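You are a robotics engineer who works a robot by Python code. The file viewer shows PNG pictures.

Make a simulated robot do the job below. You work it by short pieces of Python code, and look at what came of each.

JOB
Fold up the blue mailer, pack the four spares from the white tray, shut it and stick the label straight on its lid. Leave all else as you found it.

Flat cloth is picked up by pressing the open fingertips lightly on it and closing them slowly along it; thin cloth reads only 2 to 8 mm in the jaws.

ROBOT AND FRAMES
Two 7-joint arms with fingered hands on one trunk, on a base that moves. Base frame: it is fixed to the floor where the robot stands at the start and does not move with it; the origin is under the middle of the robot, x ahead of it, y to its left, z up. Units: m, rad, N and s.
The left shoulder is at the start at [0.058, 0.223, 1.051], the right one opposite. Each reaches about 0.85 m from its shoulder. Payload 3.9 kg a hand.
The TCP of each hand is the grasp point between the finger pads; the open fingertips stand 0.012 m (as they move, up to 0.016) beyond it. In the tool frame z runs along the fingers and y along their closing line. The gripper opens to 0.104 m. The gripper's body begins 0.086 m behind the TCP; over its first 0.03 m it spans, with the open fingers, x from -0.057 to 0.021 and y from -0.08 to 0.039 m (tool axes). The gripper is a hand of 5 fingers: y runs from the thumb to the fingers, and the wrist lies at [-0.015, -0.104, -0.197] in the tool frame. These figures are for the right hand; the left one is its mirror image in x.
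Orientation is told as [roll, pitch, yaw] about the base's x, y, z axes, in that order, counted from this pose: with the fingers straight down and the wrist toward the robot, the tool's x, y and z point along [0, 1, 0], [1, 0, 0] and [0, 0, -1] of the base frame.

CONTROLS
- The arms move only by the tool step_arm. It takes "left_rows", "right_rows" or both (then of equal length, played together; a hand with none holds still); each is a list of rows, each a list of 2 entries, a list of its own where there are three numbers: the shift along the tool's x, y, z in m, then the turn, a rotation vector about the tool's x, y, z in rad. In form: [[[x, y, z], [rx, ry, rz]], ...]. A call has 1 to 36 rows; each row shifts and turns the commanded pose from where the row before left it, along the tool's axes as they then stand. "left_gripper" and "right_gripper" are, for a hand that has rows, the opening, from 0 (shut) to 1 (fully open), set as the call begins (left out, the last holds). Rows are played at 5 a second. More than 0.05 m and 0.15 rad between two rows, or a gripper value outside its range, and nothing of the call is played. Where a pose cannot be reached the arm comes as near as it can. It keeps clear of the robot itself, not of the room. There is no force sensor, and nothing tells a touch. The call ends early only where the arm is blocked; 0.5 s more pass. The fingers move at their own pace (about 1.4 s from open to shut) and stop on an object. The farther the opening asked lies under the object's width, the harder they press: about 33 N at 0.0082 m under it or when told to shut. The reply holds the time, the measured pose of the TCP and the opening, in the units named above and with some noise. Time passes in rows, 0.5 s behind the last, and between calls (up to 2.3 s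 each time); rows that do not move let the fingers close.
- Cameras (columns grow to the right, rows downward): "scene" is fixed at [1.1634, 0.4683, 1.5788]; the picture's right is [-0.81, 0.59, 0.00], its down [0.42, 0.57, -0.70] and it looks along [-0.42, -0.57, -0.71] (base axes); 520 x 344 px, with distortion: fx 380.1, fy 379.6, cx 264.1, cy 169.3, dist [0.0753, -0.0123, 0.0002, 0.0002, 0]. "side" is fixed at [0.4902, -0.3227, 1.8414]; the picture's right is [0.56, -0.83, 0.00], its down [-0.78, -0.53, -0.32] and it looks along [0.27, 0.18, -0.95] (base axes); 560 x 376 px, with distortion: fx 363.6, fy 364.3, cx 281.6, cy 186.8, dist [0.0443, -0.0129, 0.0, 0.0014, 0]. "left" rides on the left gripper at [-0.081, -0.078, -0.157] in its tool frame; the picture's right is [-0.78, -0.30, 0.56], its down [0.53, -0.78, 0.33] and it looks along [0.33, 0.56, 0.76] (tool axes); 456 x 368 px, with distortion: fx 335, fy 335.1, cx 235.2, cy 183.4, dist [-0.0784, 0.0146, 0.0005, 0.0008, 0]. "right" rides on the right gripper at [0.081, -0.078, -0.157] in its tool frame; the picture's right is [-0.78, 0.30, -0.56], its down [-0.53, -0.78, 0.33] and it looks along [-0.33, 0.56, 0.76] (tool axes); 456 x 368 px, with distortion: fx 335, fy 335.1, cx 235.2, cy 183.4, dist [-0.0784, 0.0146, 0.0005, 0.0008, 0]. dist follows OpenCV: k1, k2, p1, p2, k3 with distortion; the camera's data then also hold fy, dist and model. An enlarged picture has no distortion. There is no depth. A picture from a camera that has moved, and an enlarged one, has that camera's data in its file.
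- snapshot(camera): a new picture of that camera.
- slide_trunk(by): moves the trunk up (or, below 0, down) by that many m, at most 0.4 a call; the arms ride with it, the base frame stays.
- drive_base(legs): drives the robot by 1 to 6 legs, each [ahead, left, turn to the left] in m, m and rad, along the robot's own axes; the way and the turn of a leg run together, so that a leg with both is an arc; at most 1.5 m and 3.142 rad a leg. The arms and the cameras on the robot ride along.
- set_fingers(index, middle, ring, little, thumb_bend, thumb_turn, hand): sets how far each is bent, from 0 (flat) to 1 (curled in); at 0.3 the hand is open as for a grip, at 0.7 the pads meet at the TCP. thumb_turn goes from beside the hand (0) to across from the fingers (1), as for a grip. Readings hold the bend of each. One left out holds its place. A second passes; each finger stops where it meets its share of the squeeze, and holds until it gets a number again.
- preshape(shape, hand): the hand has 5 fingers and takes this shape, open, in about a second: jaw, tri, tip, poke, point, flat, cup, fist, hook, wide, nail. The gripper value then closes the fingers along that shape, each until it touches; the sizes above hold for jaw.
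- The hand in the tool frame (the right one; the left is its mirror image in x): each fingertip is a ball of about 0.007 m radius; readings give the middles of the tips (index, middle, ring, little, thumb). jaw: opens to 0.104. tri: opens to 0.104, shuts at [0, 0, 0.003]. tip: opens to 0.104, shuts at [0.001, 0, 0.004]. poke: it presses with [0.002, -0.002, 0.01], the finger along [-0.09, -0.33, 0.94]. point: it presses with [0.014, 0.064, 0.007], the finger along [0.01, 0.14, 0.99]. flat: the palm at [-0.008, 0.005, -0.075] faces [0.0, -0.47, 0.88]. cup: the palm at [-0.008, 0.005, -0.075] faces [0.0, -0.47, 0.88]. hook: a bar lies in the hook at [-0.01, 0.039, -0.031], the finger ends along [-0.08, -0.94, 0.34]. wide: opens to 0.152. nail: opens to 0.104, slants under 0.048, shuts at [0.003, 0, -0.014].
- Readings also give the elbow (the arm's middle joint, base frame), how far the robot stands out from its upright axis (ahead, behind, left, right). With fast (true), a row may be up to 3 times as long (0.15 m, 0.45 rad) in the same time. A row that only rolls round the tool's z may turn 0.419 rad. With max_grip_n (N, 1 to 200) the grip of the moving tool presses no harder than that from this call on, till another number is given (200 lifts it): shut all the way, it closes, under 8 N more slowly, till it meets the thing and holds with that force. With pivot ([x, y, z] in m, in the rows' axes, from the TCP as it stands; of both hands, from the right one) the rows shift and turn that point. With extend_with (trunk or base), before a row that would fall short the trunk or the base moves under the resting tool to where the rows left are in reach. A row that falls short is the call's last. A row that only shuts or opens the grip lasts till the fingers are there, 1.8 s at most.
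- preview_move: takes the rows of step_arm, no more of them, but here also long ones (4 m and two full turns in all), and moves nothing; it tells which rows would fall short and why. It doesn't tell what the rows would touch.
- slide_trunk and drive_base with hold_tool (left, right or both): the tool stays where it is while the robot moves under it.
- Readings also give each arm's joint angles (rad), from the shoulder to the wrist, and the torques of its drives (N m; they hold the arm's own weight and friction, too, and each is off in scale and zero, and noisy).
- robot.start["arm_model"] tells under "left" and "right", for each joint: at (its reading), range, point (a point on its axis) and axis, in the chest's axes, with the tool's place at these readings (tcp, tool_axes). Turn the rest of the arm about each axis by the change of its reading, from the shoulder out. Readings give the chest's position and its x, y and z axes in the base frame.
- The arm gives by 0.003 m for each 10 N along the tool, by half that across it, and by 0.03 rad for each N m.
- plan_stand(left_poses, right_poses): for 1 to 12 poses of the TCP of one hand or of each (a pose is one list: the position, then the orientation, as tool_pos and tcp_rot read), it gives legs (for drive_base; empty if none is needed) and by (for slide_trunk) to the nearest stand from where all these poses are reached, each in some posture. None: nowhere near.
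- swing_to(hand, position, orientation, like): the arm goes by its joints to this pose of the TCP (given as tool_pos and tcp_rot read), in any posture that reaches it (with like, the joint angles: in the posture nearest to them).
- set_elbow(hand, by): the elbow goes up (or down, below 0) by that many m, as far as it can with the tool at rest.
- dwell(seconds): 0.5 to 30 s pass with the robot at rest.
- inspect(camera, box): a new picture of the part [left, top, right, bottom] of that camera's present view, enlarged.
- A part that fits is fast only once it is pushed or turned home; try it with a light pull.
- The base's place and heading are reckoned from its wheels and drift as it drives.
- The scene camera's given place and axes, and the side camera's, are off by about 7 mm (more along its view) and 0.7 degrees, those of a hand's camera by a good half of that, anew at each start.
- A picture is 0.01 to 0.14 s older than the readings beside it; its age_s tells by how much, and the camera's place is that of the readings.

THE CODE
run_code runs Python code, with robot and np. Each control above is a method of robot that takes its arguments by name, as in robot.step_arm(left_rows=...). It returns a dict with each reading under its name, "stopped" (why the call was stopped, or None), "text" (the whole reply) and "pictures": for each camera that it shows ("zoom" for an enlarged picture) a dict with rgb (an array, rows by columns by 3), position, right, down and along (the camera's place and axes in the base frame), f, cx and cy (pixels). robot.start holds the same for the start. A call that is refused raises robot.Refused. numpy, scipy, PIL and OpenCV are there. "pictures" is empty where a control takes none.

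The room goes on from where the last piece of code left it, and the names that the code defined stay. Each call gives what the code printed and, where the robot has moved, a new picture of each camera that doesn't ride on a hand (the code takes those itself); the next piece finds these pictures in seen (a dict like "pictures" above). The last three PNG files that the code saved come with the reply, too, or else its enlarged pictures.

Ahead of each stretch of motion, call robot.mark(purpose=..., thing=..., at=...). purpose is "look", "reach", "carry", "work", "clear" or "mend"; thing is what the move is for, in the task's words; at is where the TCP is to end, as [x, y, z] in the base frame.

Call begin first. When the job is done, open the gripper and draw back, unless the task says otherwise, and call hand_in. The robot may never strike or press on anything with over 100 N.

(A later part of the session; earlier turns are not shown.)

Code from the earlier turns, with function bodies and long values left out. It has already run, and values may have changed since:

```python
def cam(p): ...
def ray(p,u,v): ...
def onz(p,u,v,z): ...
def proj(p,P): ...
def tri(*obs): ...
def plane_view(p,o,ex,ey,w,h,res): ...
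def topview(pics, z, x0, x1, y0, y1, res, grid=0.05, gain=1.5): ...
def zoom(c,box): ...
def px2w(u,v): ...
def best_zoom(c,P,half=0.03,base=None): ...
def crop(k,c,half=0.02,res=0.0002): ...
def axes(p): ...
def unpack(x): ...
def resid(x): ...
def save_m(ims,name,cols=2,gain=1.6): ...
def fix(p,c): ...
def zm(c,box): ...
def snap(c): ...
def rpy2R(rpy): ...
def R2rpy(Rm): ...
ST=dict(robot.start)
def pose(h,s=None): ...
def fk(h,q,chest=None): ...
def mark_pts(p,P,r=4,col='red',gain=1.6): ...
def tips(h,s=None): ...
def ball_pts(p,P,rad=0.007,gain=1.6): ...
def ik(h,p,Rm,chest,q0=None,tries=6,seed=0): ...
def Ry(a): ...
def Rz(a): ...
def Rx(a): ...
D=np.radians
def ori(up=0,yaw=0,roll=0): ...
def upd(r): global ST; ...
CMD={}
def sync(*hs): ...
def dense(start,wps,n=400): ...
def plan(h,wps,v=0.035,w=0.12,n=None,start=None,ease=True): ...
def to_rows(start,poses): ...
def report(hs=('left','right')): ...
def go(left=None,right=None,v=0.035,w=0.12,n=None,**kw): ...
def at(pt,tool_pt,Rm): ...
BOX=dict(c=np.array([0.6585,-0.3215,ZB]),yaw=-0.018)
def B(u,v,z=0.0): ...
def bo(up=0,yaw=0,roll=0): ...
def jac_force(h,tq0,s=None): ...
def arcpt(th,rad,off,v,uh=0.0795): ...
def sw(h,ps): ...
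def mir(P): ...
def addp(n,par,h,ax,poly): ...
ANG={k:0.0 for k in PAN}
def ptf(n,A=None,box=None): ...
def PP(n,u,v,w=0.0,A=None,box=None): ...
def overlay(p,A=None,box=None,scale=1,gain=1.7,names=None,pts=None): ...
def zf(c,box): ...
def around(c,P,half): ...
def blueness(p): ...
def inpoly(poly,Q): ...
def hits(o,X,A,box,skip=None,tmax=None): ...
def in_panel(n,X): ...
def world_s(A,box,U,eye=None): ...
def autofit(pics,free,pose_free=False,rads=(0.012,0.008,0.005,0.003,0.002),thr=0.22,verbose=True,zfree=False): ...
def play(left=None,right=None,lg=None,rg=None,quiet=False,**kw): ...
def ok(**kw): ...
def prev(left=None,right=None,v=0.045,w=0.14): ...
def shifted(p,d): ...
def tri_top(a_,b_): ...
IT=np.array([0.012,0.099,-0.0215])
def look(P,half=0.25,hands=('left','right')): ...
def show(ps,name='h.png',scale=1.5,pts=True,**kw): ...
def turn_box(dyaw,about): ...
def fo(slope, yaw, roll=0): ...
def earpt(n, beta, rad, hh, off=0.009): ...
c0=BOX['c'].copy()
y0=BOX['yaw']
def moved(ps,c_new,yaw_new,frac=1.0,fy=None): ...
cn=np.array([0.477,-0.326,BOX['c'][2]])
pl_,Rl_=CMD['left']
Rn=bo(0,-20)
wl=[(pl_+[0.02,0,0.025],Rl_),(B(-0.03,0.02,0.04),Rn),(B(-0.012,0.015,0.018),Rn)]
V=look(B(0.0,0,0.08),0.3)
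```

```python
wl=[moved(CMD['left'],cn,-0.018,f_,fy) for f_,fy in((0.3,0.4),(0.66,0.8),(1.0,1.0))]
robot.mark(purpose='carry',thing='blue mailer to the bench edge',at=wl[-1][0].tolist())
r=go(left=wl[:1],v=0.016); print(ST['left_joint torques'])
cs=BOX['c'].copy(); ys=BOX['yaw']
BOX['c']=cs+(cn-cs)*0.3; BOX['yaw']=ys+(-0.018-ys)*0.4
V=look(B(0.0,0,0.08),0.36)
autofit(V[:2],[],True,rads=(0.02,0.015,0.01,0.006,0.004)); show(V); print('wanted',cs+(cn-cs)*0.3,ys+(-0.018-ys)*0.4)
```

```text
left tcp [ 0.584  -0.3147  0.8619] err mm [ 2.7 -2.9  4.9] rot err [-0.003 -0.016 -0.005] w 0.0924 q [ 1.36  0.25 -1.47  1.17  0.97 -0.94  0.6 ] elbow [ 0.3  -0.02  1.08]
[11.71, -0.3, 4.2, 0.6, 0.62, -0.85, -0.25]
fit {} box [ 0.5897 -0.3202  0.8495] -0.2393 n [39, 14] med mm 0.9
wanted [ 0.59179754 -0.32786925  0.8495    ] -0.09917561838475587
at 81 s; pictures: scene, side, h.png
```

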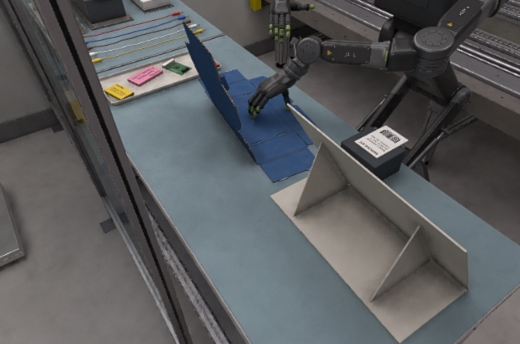

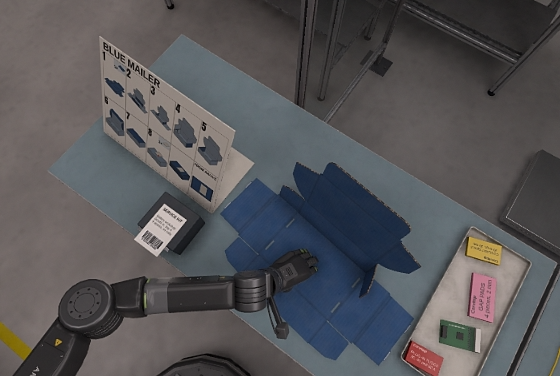

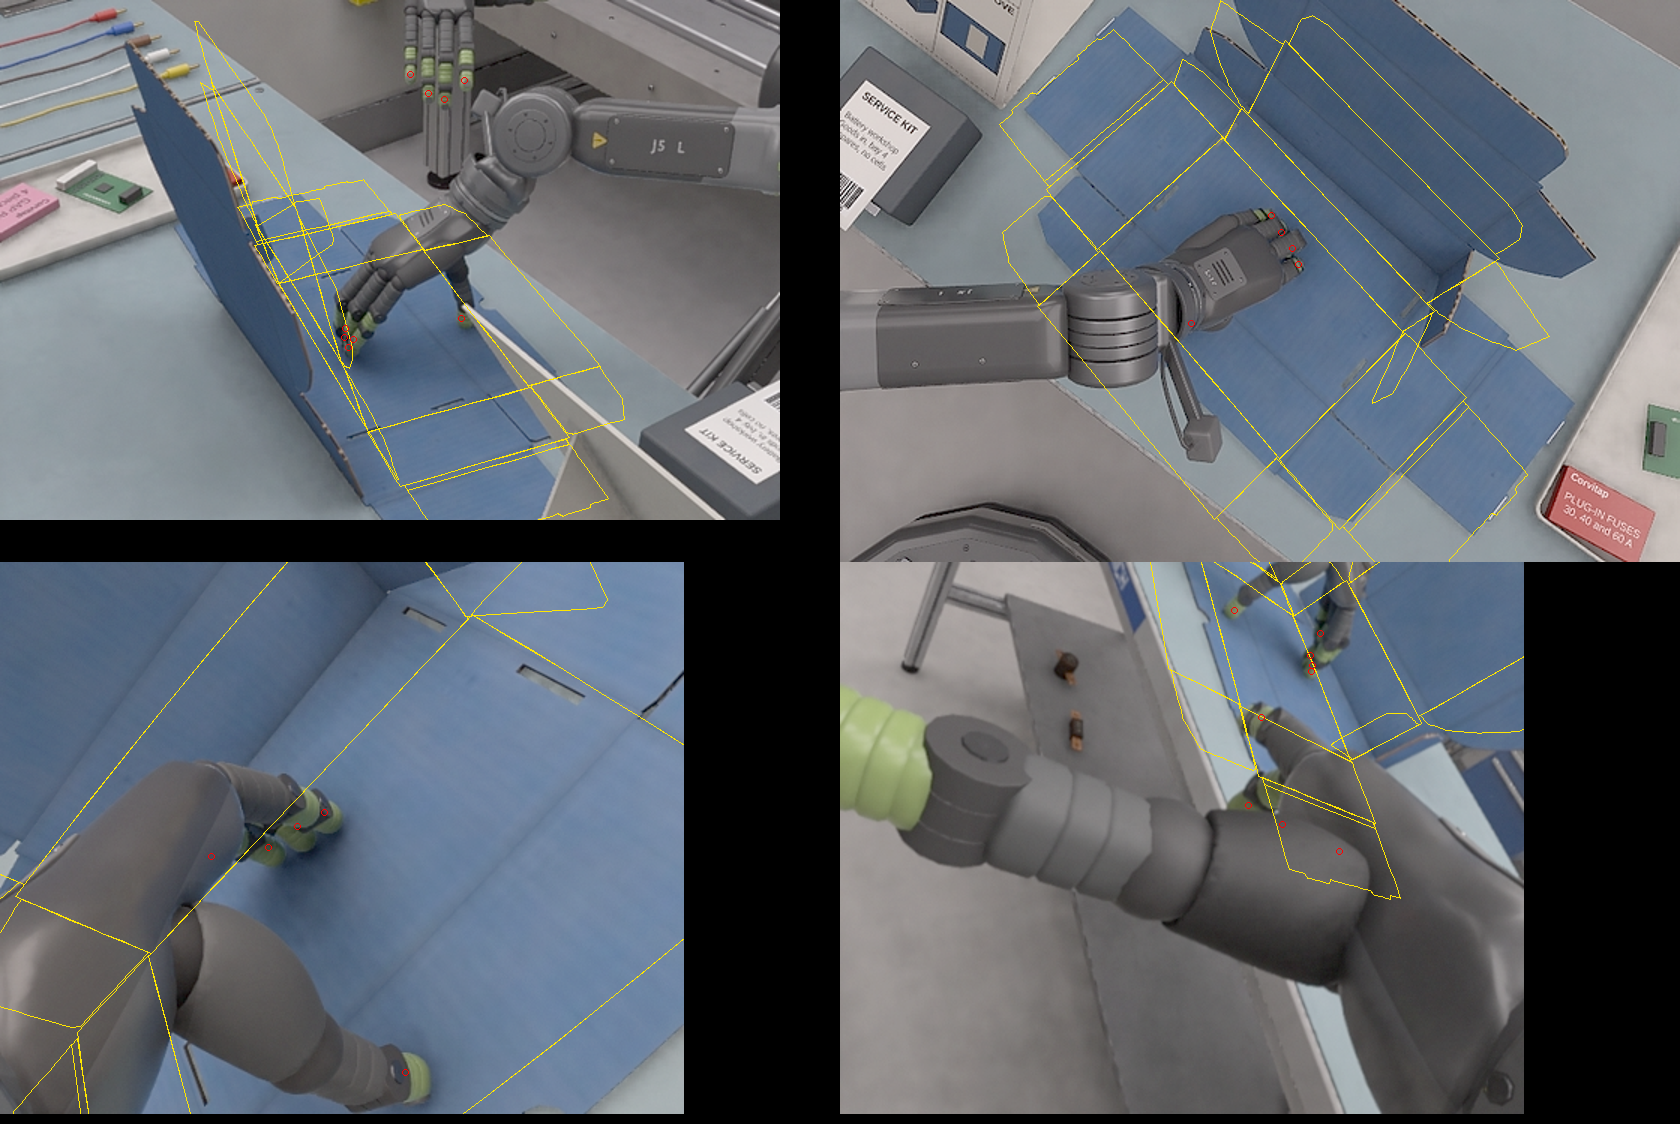

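```python
BOX['c']=cs.copy(); BOX['yaw']=ys
autofit(V[:2],[],True,rads=(0.008,0.005,0.003))
robot.mark(purpose='mend',thing='floor panel of the blue mailer',at=B(-0.042,0.015,0.0).tolist())
Rn=bo(0,-20)
r=go(left=[(B(-0.042,0.015,0.026),Rn)],v=0.02); tq0=ST['left_joint torques']
r=upd(robot.preshape(shape='wide',hand='left')); print(r['left_fingertips'],r['left_bend'],r['left_width']); report(['left'])
print(in_panel('floor',tips('left')).round(4))
```

```text
fit {} box [ 0.641  -0.3284  0.8495] -0.1535 n [188, 194] med mm 0.54
left tcp [ 0.6017 -0.3078  0.8737] err mm [-0.1 -0.6 -1.8] rot err [ 0.002  0.004 -0.004] w 0.0992 q [ 1.39  0.22 -1.43  1.05  1.09 -0.93  0.4 ] elbow [ 0.3  -0.03  1.09]
[[-0.006, 0.0823, -0.0145], [0.0109, 0.0815, -0.0134], [0.0279, 0.0812, -0.0163], [0.0452, 0.0756, -0.036], [-0.0007, -0.0843, -0.0141]] [0.14, 0.16, 0.14, 0.02, 0.0, 1.0] 0.1507
left tcp [ 0.6017 -0.3079  0.8737] err mm [-0.1 -0.7 -1.8] rot err [ 0.002  0.004 -0.004] w 0.1507 q [ 1.39  0.22 -1.43  1.05  1.09 -0.93  0.41] elbow [ 0.3  -0.03  1.09]
[[ 0.0333 -0.0198  0.0383]
 [ 0.0383 -0.0037  0.0372]
 [ 0.044   0.0123  0.0401]
 [ 0.0448  0.0305  0.0598]
 [-0.1212  0.0428  0.0387]]
at 83 s; pictures: scene, side
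```

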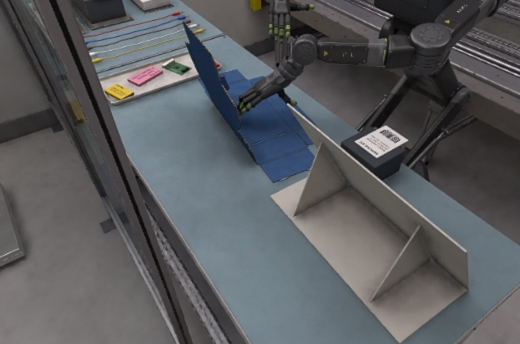

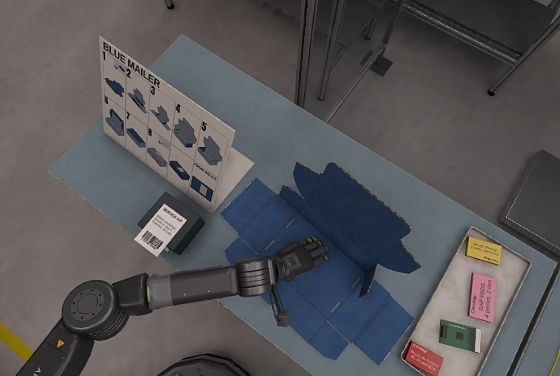

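```python
pl_,Rl_=CMD['left']
r=go(left=[(pl_+[0,0,-0.024],Rl_),(pl_+[0,0,-0.034],Rl_)],v=0.012); print(in_panel('floor',tips('left')).round(4)[:,2],ST['left_joint torques'],tq0)
wl=[moved(CMD['left'],cn,-0.018,f_,fy) for f_,fy in((0.15,0.25),(0.55,0.85),(1.0,1.0))]
robot.mark(purpose='carry',thing='blue mailer to the bench edge',at=wl[-1][0].tolist())
r=go(left=wl[:1],v=0.012); print(ST['left_joint torques'])
cs=BOX['c'].copy(); ys=BOX['yaw']
BOX['c']=cs+(cn-cs)*0.15; BOX['yaw']=ys+(-0.018-ys)*0.25
V=look(B(0.0,0,0.08),0.36); show(V)
```

```text
left tcp [ 0.6013 -0.3079  0.8449] err mm [-0.5 -0.7  3.4] rot err [-0.005 -0.009 -0.006] w 0.1515 q [ 1.35  0.21 -1.47  1.01  1.07 -0.85  0.41] elbow [ 0.3  -0.04  1.08]
[0.0107 0.0102 0.0136 0.0341 0.0106] [15.29, 0.01, 5.67, 0.55, -0.27, 0.17, -0.28] [19.6, -0.75, 8.17, 1.59, -0.43, 0.75, -0.11]
left tcp [ 0.5775 -0.3087  0.844 ] err mm [ 1.  -0.5  2.5] rot err [-0.009 -0.008 -0.003] w 0.1515 q [ 1.34  0.27 -1.48  1.18  0.97 -0.9   0.58] elbow [ 0.29 -0.01  1.07]
[13.84, -0.38, 5.64, 1.09, 0.31, -0.16, -0.25]
at 86 s; pictures: scene, side, h.png
```

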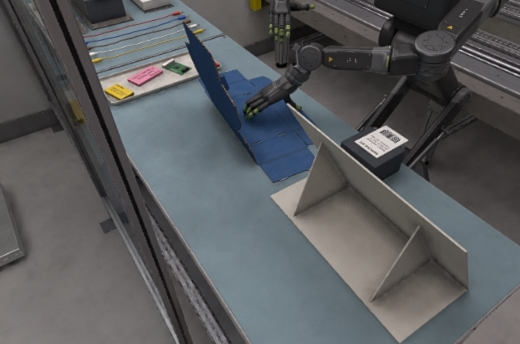

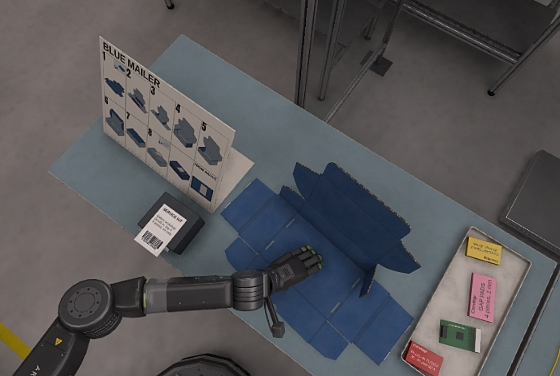

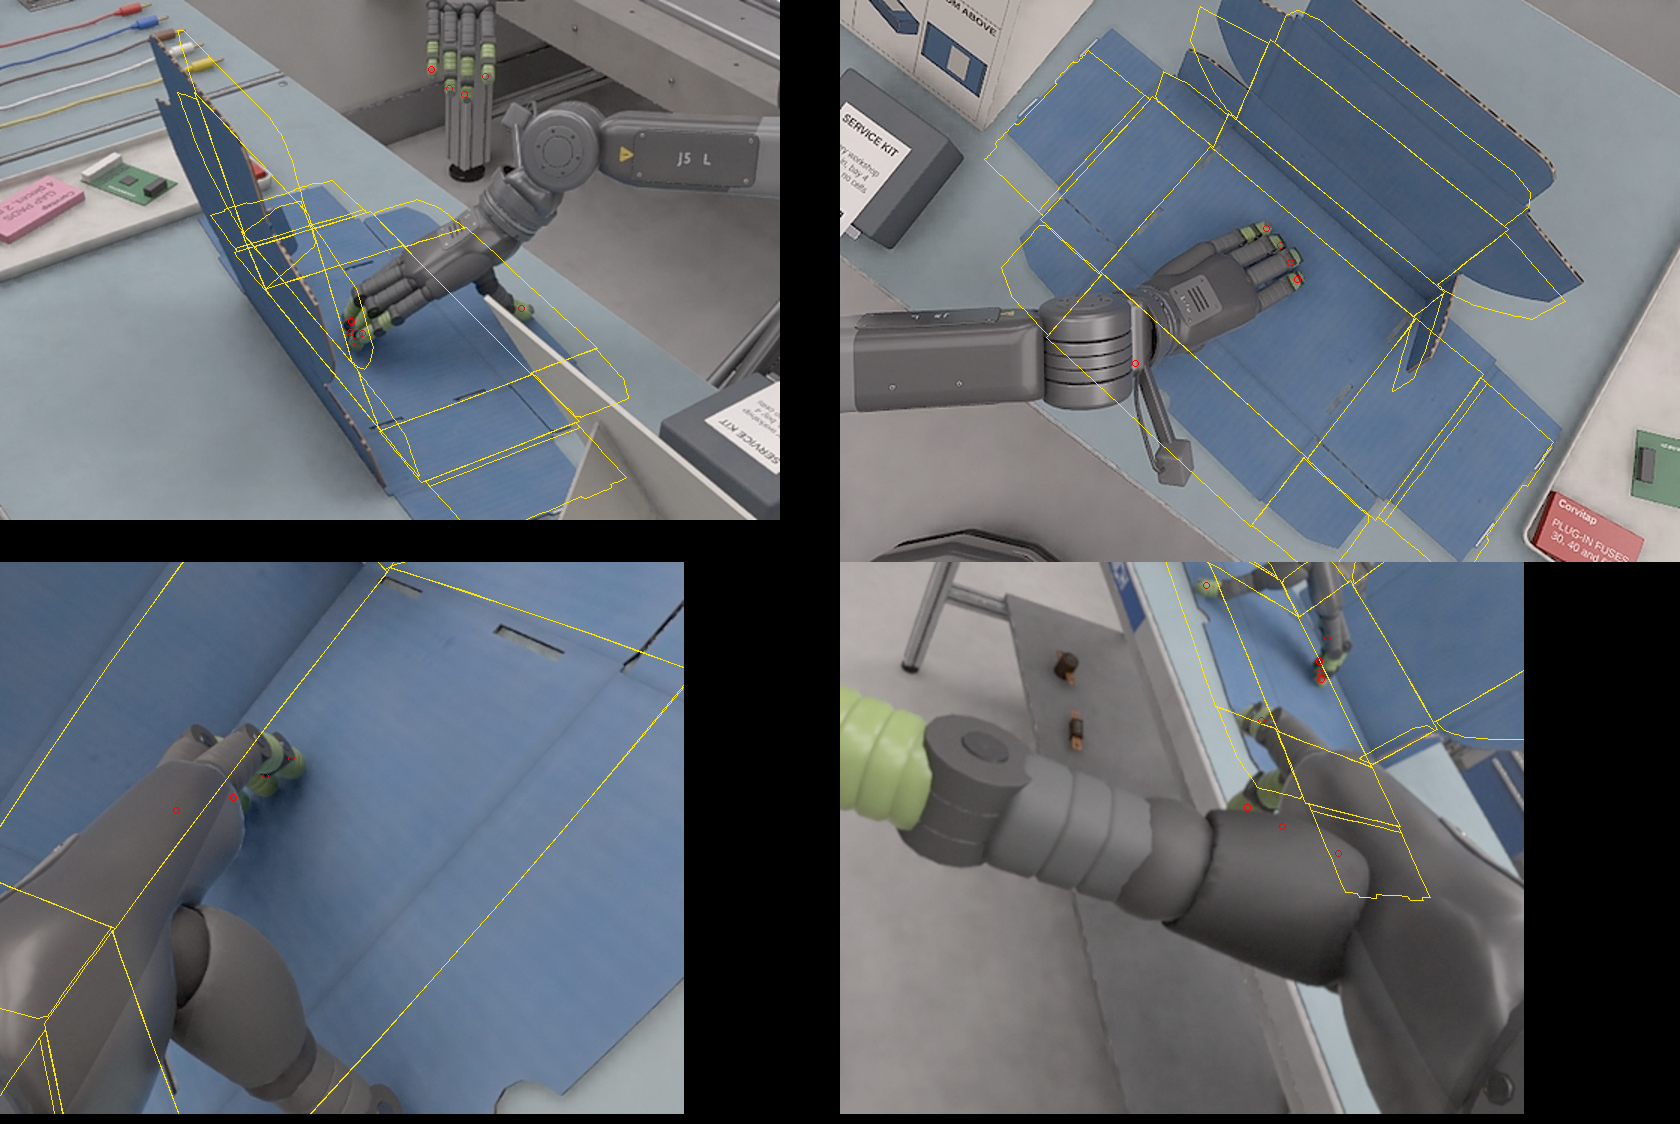

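```python
BOX['c']=cs.copy(); BOX['yaw']=ys
autofit(V[:2],[],True,rads=(0.008,0.005,0.003))
pl_,Rl_=CMD['left']
wl=[(pl_+[-0.01,0,0.03],Rl_),(B(0.003,0.06,0.06)-[0.22,0,0],bo(0,-78))]
robot.mark(purpose='mend',thing='back wall of the blue mailer, to push it from behind',at=B(0.1,-0.1,0.0).tolist())
if ok(left=wl):
    r=go(left=wl,v=0.035,lg=0.3)
r=upd(robot.set_fingers(hand='right',middle=0.0,ring=0.0,little=0.0))
r=upd(robot.drive_base(legs=[[0.22,0,0]])); sync(); report(); print(ST['robot x, y, heading'],ST['left_fingertips'],ST['right_fingertips'])
V=look(B(0.0,0,0.08),0.36); show(V)
```

```text
fit {} box [ 0.641  -0.3287  0.8495] -0.1536 n [187, 210] med mm 0.58
preview(10): ['every row is in reach']
left tcp [ 0.4326 -0.2694  0.9108] err mm [-0.5  0.4  1.3] rot err [-0.007  0.003 -0.007] w 0.0451 q [ 1.34  0.58 -1.35  1.59  1.7  -1.09 -0.61] elbow [0.26 0.08 1.09]
left tcp [ 0.6559 -0.2733  0.9094] err mm [0. 0. 0.] rot err [0. 0. 0.] w 0.0451 q [ 1.34  0.58 -1.35  1.58  1.7  -1.09 -0.61] elbow [0.48 0.08 1.09]
right tcp [ 0.5127 -0.6214  0.903 ] err mm [0. 0. 0.] rot err [0. 0. 0.] w 0.1684 q [-0.51  1.22  0.46  2.16  1.74 -0.93 -0.68] elbow [ 0.16 -0.84  1.07]
[0.1746, -0.3061, -0.01] [[-0.0058, 0.03, 0.0037], [0.0111, 0.0304, 0.0039], [0.0277, 0.03, -0.0003], [0.0419, 0.0323, -0.012], [0.0002, -0.0313, 0.003]] [[0.011, 0.0962, -0.0247], [-0.0107, 0.1067, -0.0197], [-0.0338, 0.097, -0.0238], [-0.0553, 0.0774, -0.0379], [0.107, -0.0463, -0.0903]]
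at 93 s; pictures: scene, side, h.png
```

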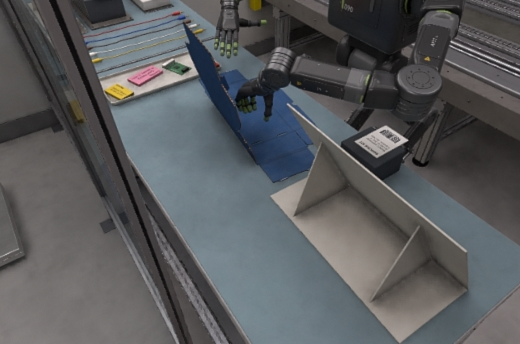

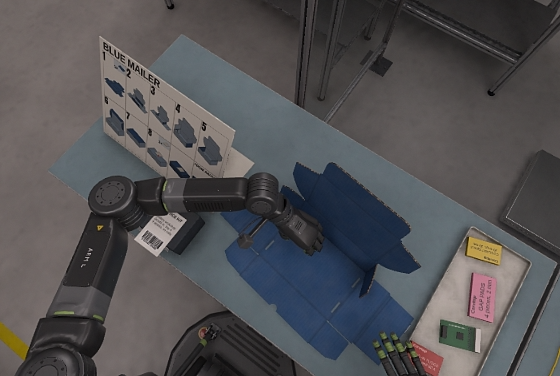

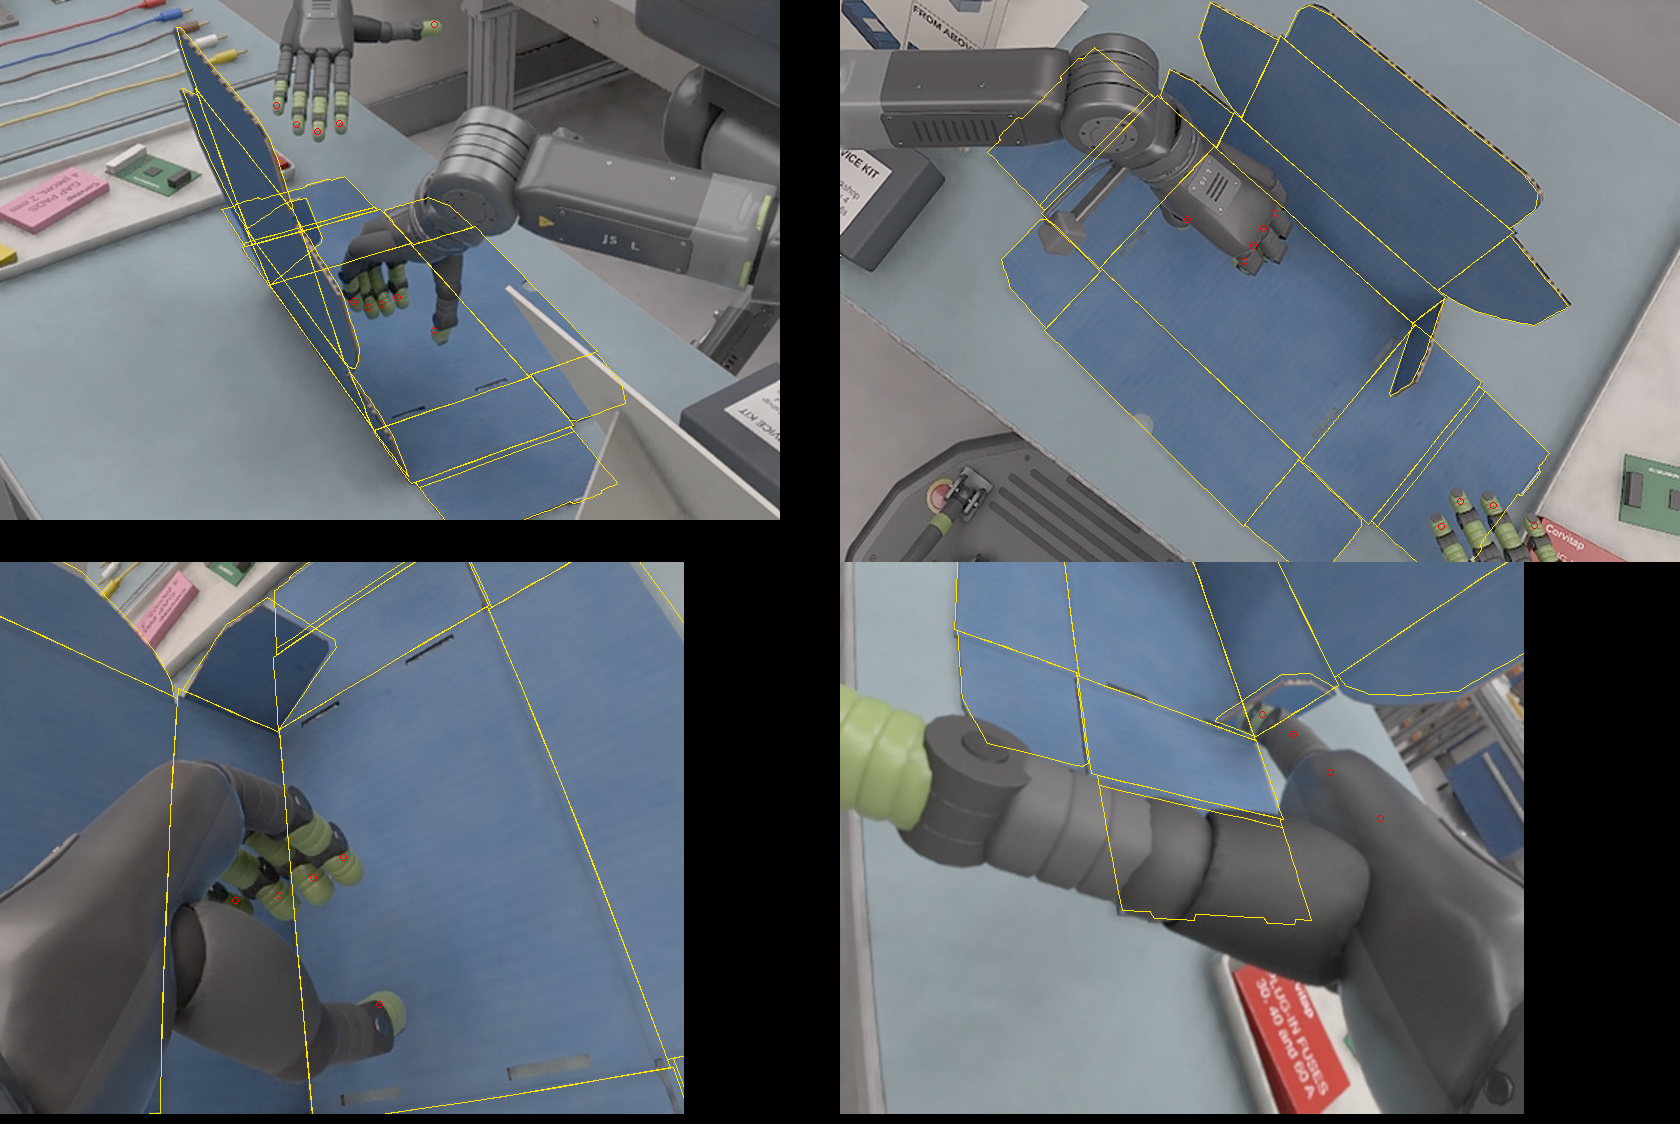

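```python
wr=[at(B(0.06,-0.225,0.075),IT,fo(27,80)),at(B(0.118,-0.165,0.045),IT,fo(23,93)),at(B(0.114,-0.08,0.025),IT,fo(21,99)),at(B(0.096,-0.018,0.018),IT,fo(20,101))]
print([round(sw('right',w_),3) for w_ in wr])
robot.mark(purpose='reach',thing='back wall of the blue mailer, from behind',at=wr[-1][0].tolist())
if ok(right=wr):
    r=go(right=wr,v=0.03)
    V=look(B(0.05,-0.05,0.05),0.3); show(V)
```

```text
[np.float64(0.508), np.float64(0.606), np.float64(0.62), np.float64(0.613)]
preview(11): ['every row is in reach']
right tcp [ 0.7477 -0.4455  0.8119] err mm [-0.6 -0.2 -0. ] rot err [ 0.004 -0.002 -0.001] w 0.1684 q [ 1.02  0.3  -0.58  0.63  1.66 -1.51 -1.63] elbow [ 0.47 -0.62  1.  ]
at 97 s; pictures: scene, side, h.png
```

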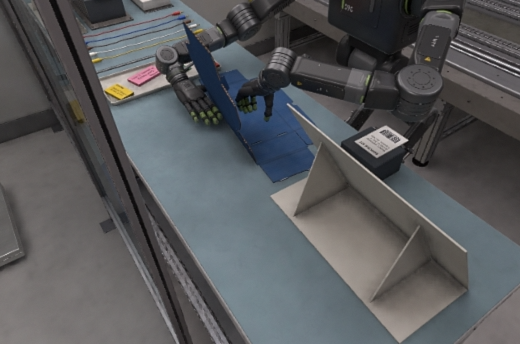

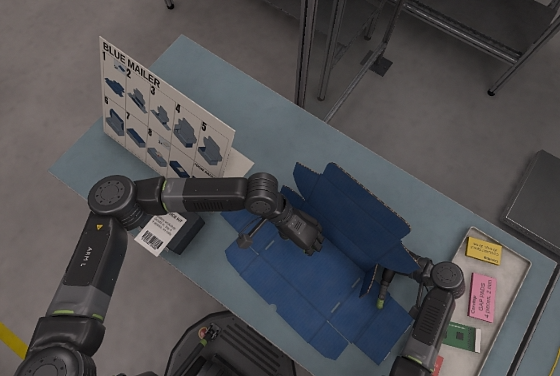

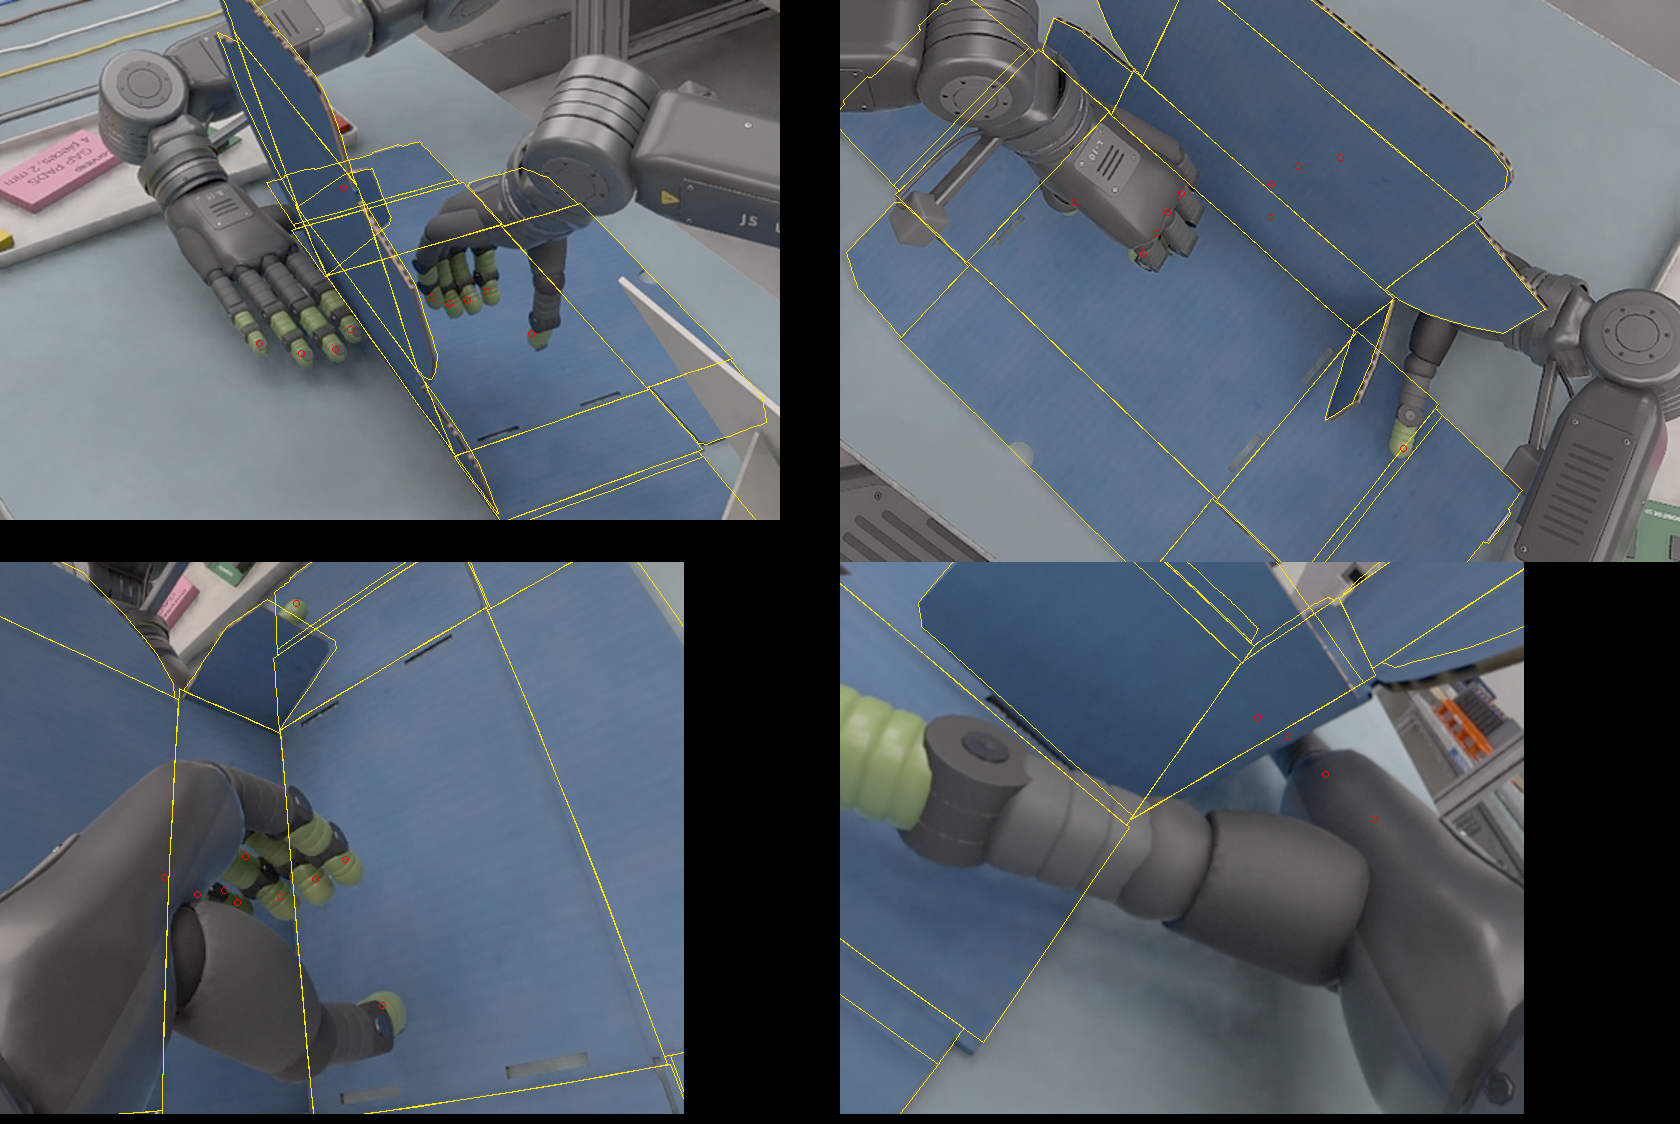

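```python
wr=[at(B(0.091,0.006,0.018),IT,fo(20,101))]
robot.mark(purpose='carry',thing='blue mailer to the bench edge',at=(wr[-1][0]-[0.14,0,0]).tolist())
r=go(right=wr,v=0.015)
x_old=np.array(ST['robot x, y, heading'])
r=upd(robot.drive_base(legs=[[-0.06,0,0]])); sync(); print(ST['robot x, y, heading'],ST['right_fingertips'][0])
BOX['c'][:2]+=np.array(ST['robot x, y, heading'])[:2]-x_old[:2]
V=look(B(0.0,0,0.08),0.36)
autofit(V[:2],[],True,rads=(0.02,0.015,0.01,0.006,0.004));autofit(V[1:],['back','lid','beR'],False,rads=(0.015,0.01,0.006,0.004)); show(V)
```

```text
right tcp [ 0.7485 -0.4185  0.8118] err mm [ 1.5  2.3 -0.1] rot err [ 0.004 -0.002 -0.001] w 0.1684 q [ 1.01  0.28 -0.63  0.68  1.68 -1.46 -1.58] elbow [ 0.47 -0.61  1.  ]
[0.116, -0.3042, -0.009] [0.0109, 0.0971, -0.0262]
fit {} box [ 0.5777 -0.3222  0.8495] -0.1714 n [140, 79] med mm 0.57
fit {'back': (84.4, 7), 'lid': (4.3, 1), 'beR': (73.9, 32)} box [ 0.5777 -0.3222  0.8495] -0.1714 n [184, 21, 25] med mm 0.43
at 101 s; pictures: scene, side, h.png
```

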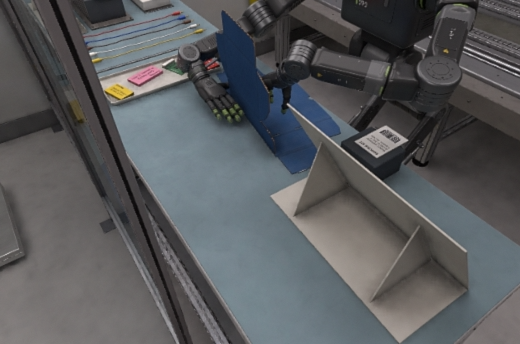

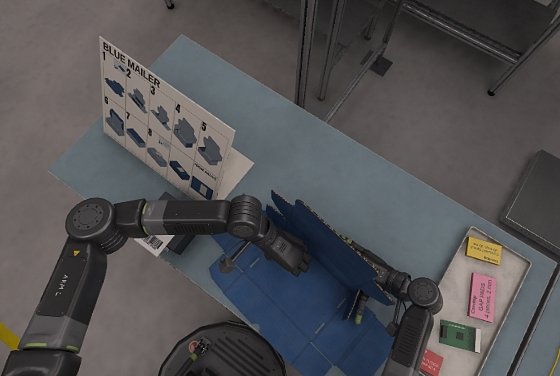

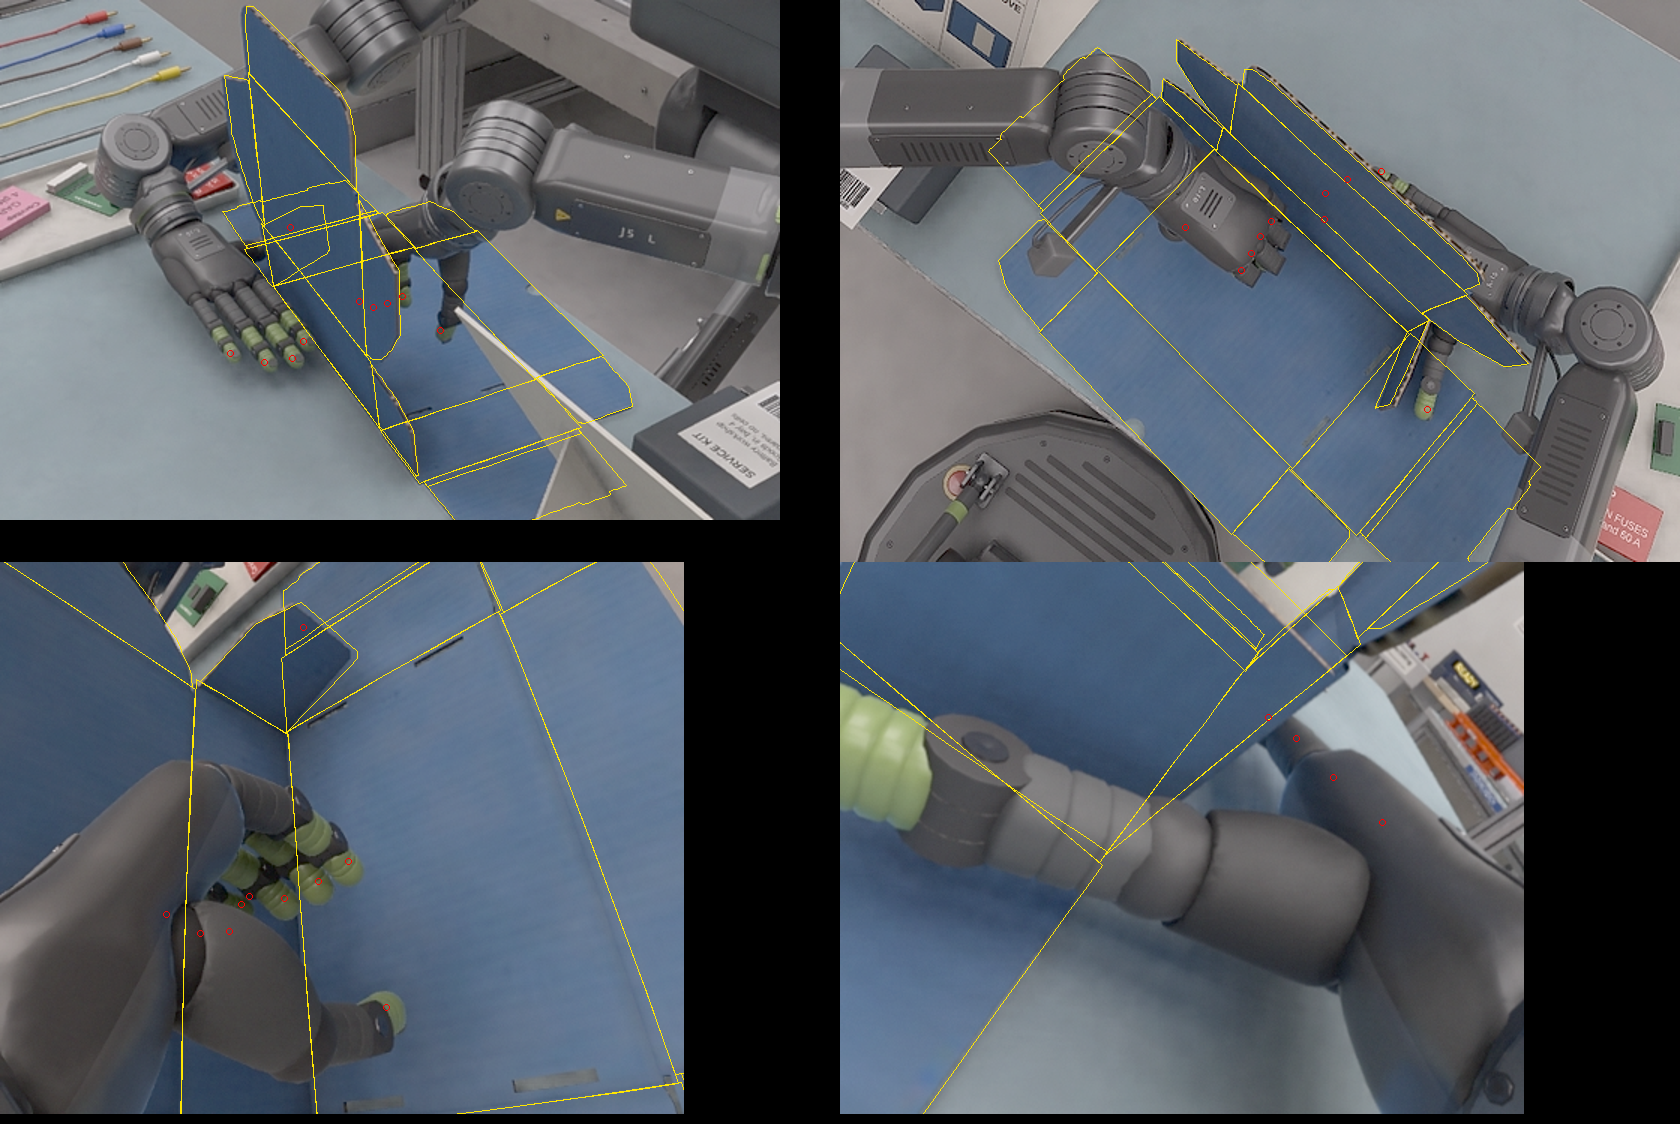

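```python
x_old=np.array(ST['robot x, y, heading'])
r=upd(robot.drive_base(legs=[[-0.075,-0.005,0]])); sync(); print(ST['robot x, y, heading'],ST['right_fingertips'][0])
BOX['c'][:2]+=np.array(ST['robot x, y, heading'])[:2]-x_old[:2]
V=look(B(0.0,0,0.08),0.36)
autofit(V[:2],[],True,rads=(0.02,0.015,0.01,0.006,0.004));autofit(V[1:],['back','lid','beR'],False,rads=(0.015,0.01,0.006,0.004)); show(V)
topview([zf('side',[150,150,450,376])],0.8495,0.30,0.72,-0.70,0.08,0.0006).save('top.png')
print(in_panel('floor',tips('left')).round(3))
```

```text
[0.0459, -0.3086, -0.011] [0.0114, 0.0974, -0.0253]
fit {} box [ 0.5049 -0.3187  0.8495] -0.2233 n [189, 94] med mm 0.68
fit {'back': (85.8, 3), 'lid': (4.8, 0), 'beR': (74.8, 26)} box [ 0.5049 -0.3187  0.8495] -0.2233 n [95, 20, 18] med mm 0.49
[[ 0.008  0.017  0.057]
 [ 0.024  0.021  0.057]
 [ 0.04   0.026  0.061]
 [ 0.055  0.028  0.073]
 [-0.003  0.077  0.058]]
at 105 s; pictures: scene, side, h.png, top.png
```

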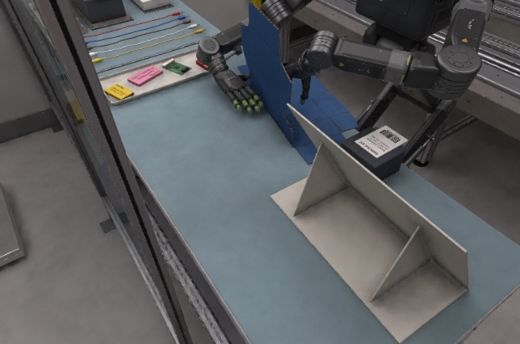

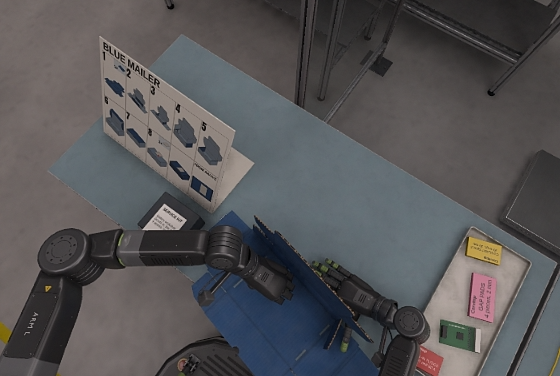

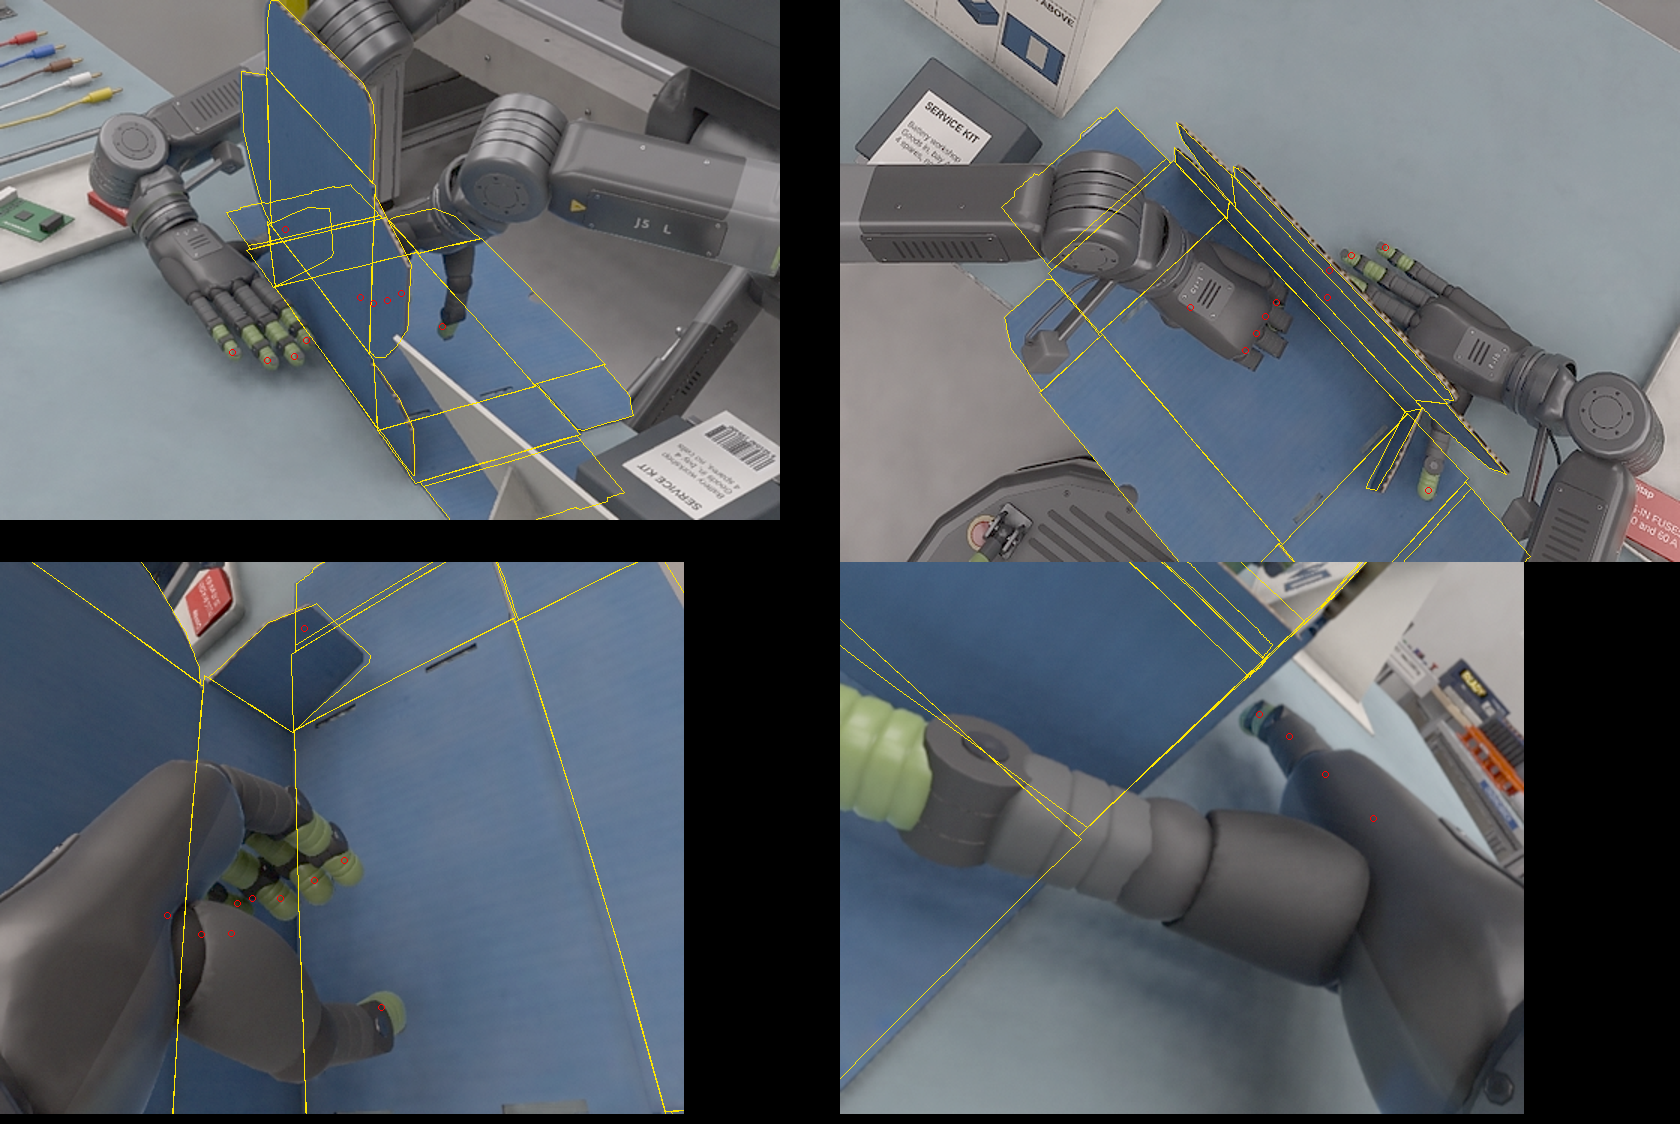

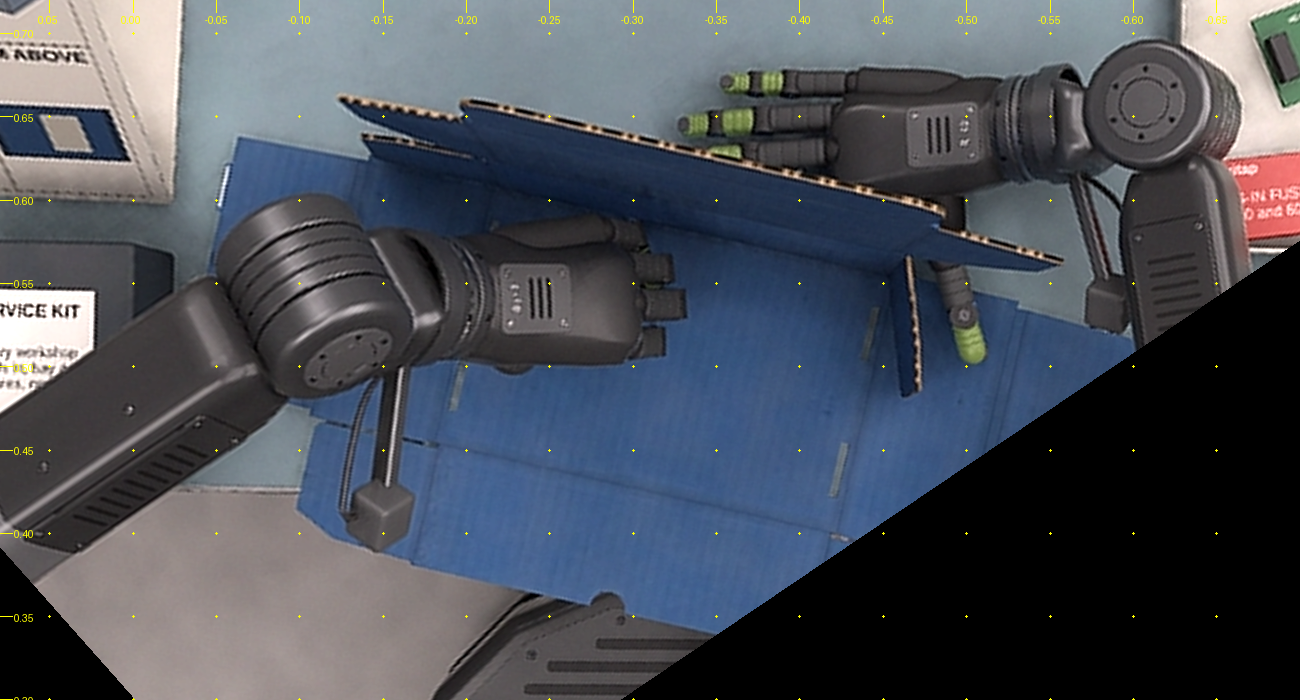

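```python
wr=[at(B(0.112,-0.07,0.028),IT,fo(21,102)),at(B(0.118,-0.16,0.05),IT,fo(24,97)),at(B(0.08,-0.235,0.085),IT,fo(27,82))]
robot.mark(purpose='clear',thing='back wall of the blue mailer',at=wr[-1][0].tolist())
if ok(right=wr):
    r=go(right=wr,v=0.035)
    robot.mark(purpose='reach',thing='floor panel and front wall of the blue mailer',at=B(0.002,0.06,0.015).tolist())
    r=upd(robot.drive_base(legs=[[-0.09,0,0]])); sync(); print(ST['robot x, y, heading'])
MT=np.array([-0.011,0.109,-0.016])   # middle fingertip, flat hand
def fpt(th,rad,off,v):
    t=D(th); return B(-0.079-rad*np.cos(t)-off*np.sin(t),v,-0.001+rad*np.sin(t)-off*np.cos(t))
wl=[(B(0.002,0.06,0.04),bo(0,-78)),(B(0.002,0.06,0.021),bo(0,-78))]
wr=[at(B(-0.06,-0.24,0.085),MT,fo(25,62)),at(B(-0.175,-0.13,0.03),MT,fo(20,40)),at(B(-0.175,-0.05,-0.022),MT,fo(14,30)),at(B(-0.135,-0.025,-0.02),MT,fo(12,28))]
wf=[at(fpt(th,0.057,0.009,-0.025),MT,fo(sl,yw)) for th,sl,yw in((0,12,28),(25,12,27),(50,14,26),(75,18,25),(100,25,24),(128,36,22))]
_=prev(left=wl,right=wr+wf)
V=look(B(0.0,0,0.08),0.36)
autofit(V[:2],[],True,rads=(0.008,0.005,0.003)); show(V)
```

```text
preview(8): ['every row is in reach']
right tcp [ 0.5093 -0.6553  0.8898] err mm [-0.5 -0.5  0.1] rot err [-0.001  0.     0.   ] w 0.1689 q [ 0.57  0.99 -0.33  1.46  1.84 -1.36 -1.14] elbow [ 0.17 -0.8   1.02]
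[-0.048, -0.3069, -0.01]
preview(17): ['right hand would fall short: row 6, 7, 8 (row 6: joint 4 at its end (1 is at the shoulder); short by 0.005 m and 0.0 rad; another posture of the arm reaches the last pose; with extend_with the robot looks for a place from which the rows are in reach)']
fit {} box [ 0.5053 -0.3194  0.8495] -0.2251 n [234, 100] med mm 0.53
at 109 s; pictures: scene, side, h.png
```

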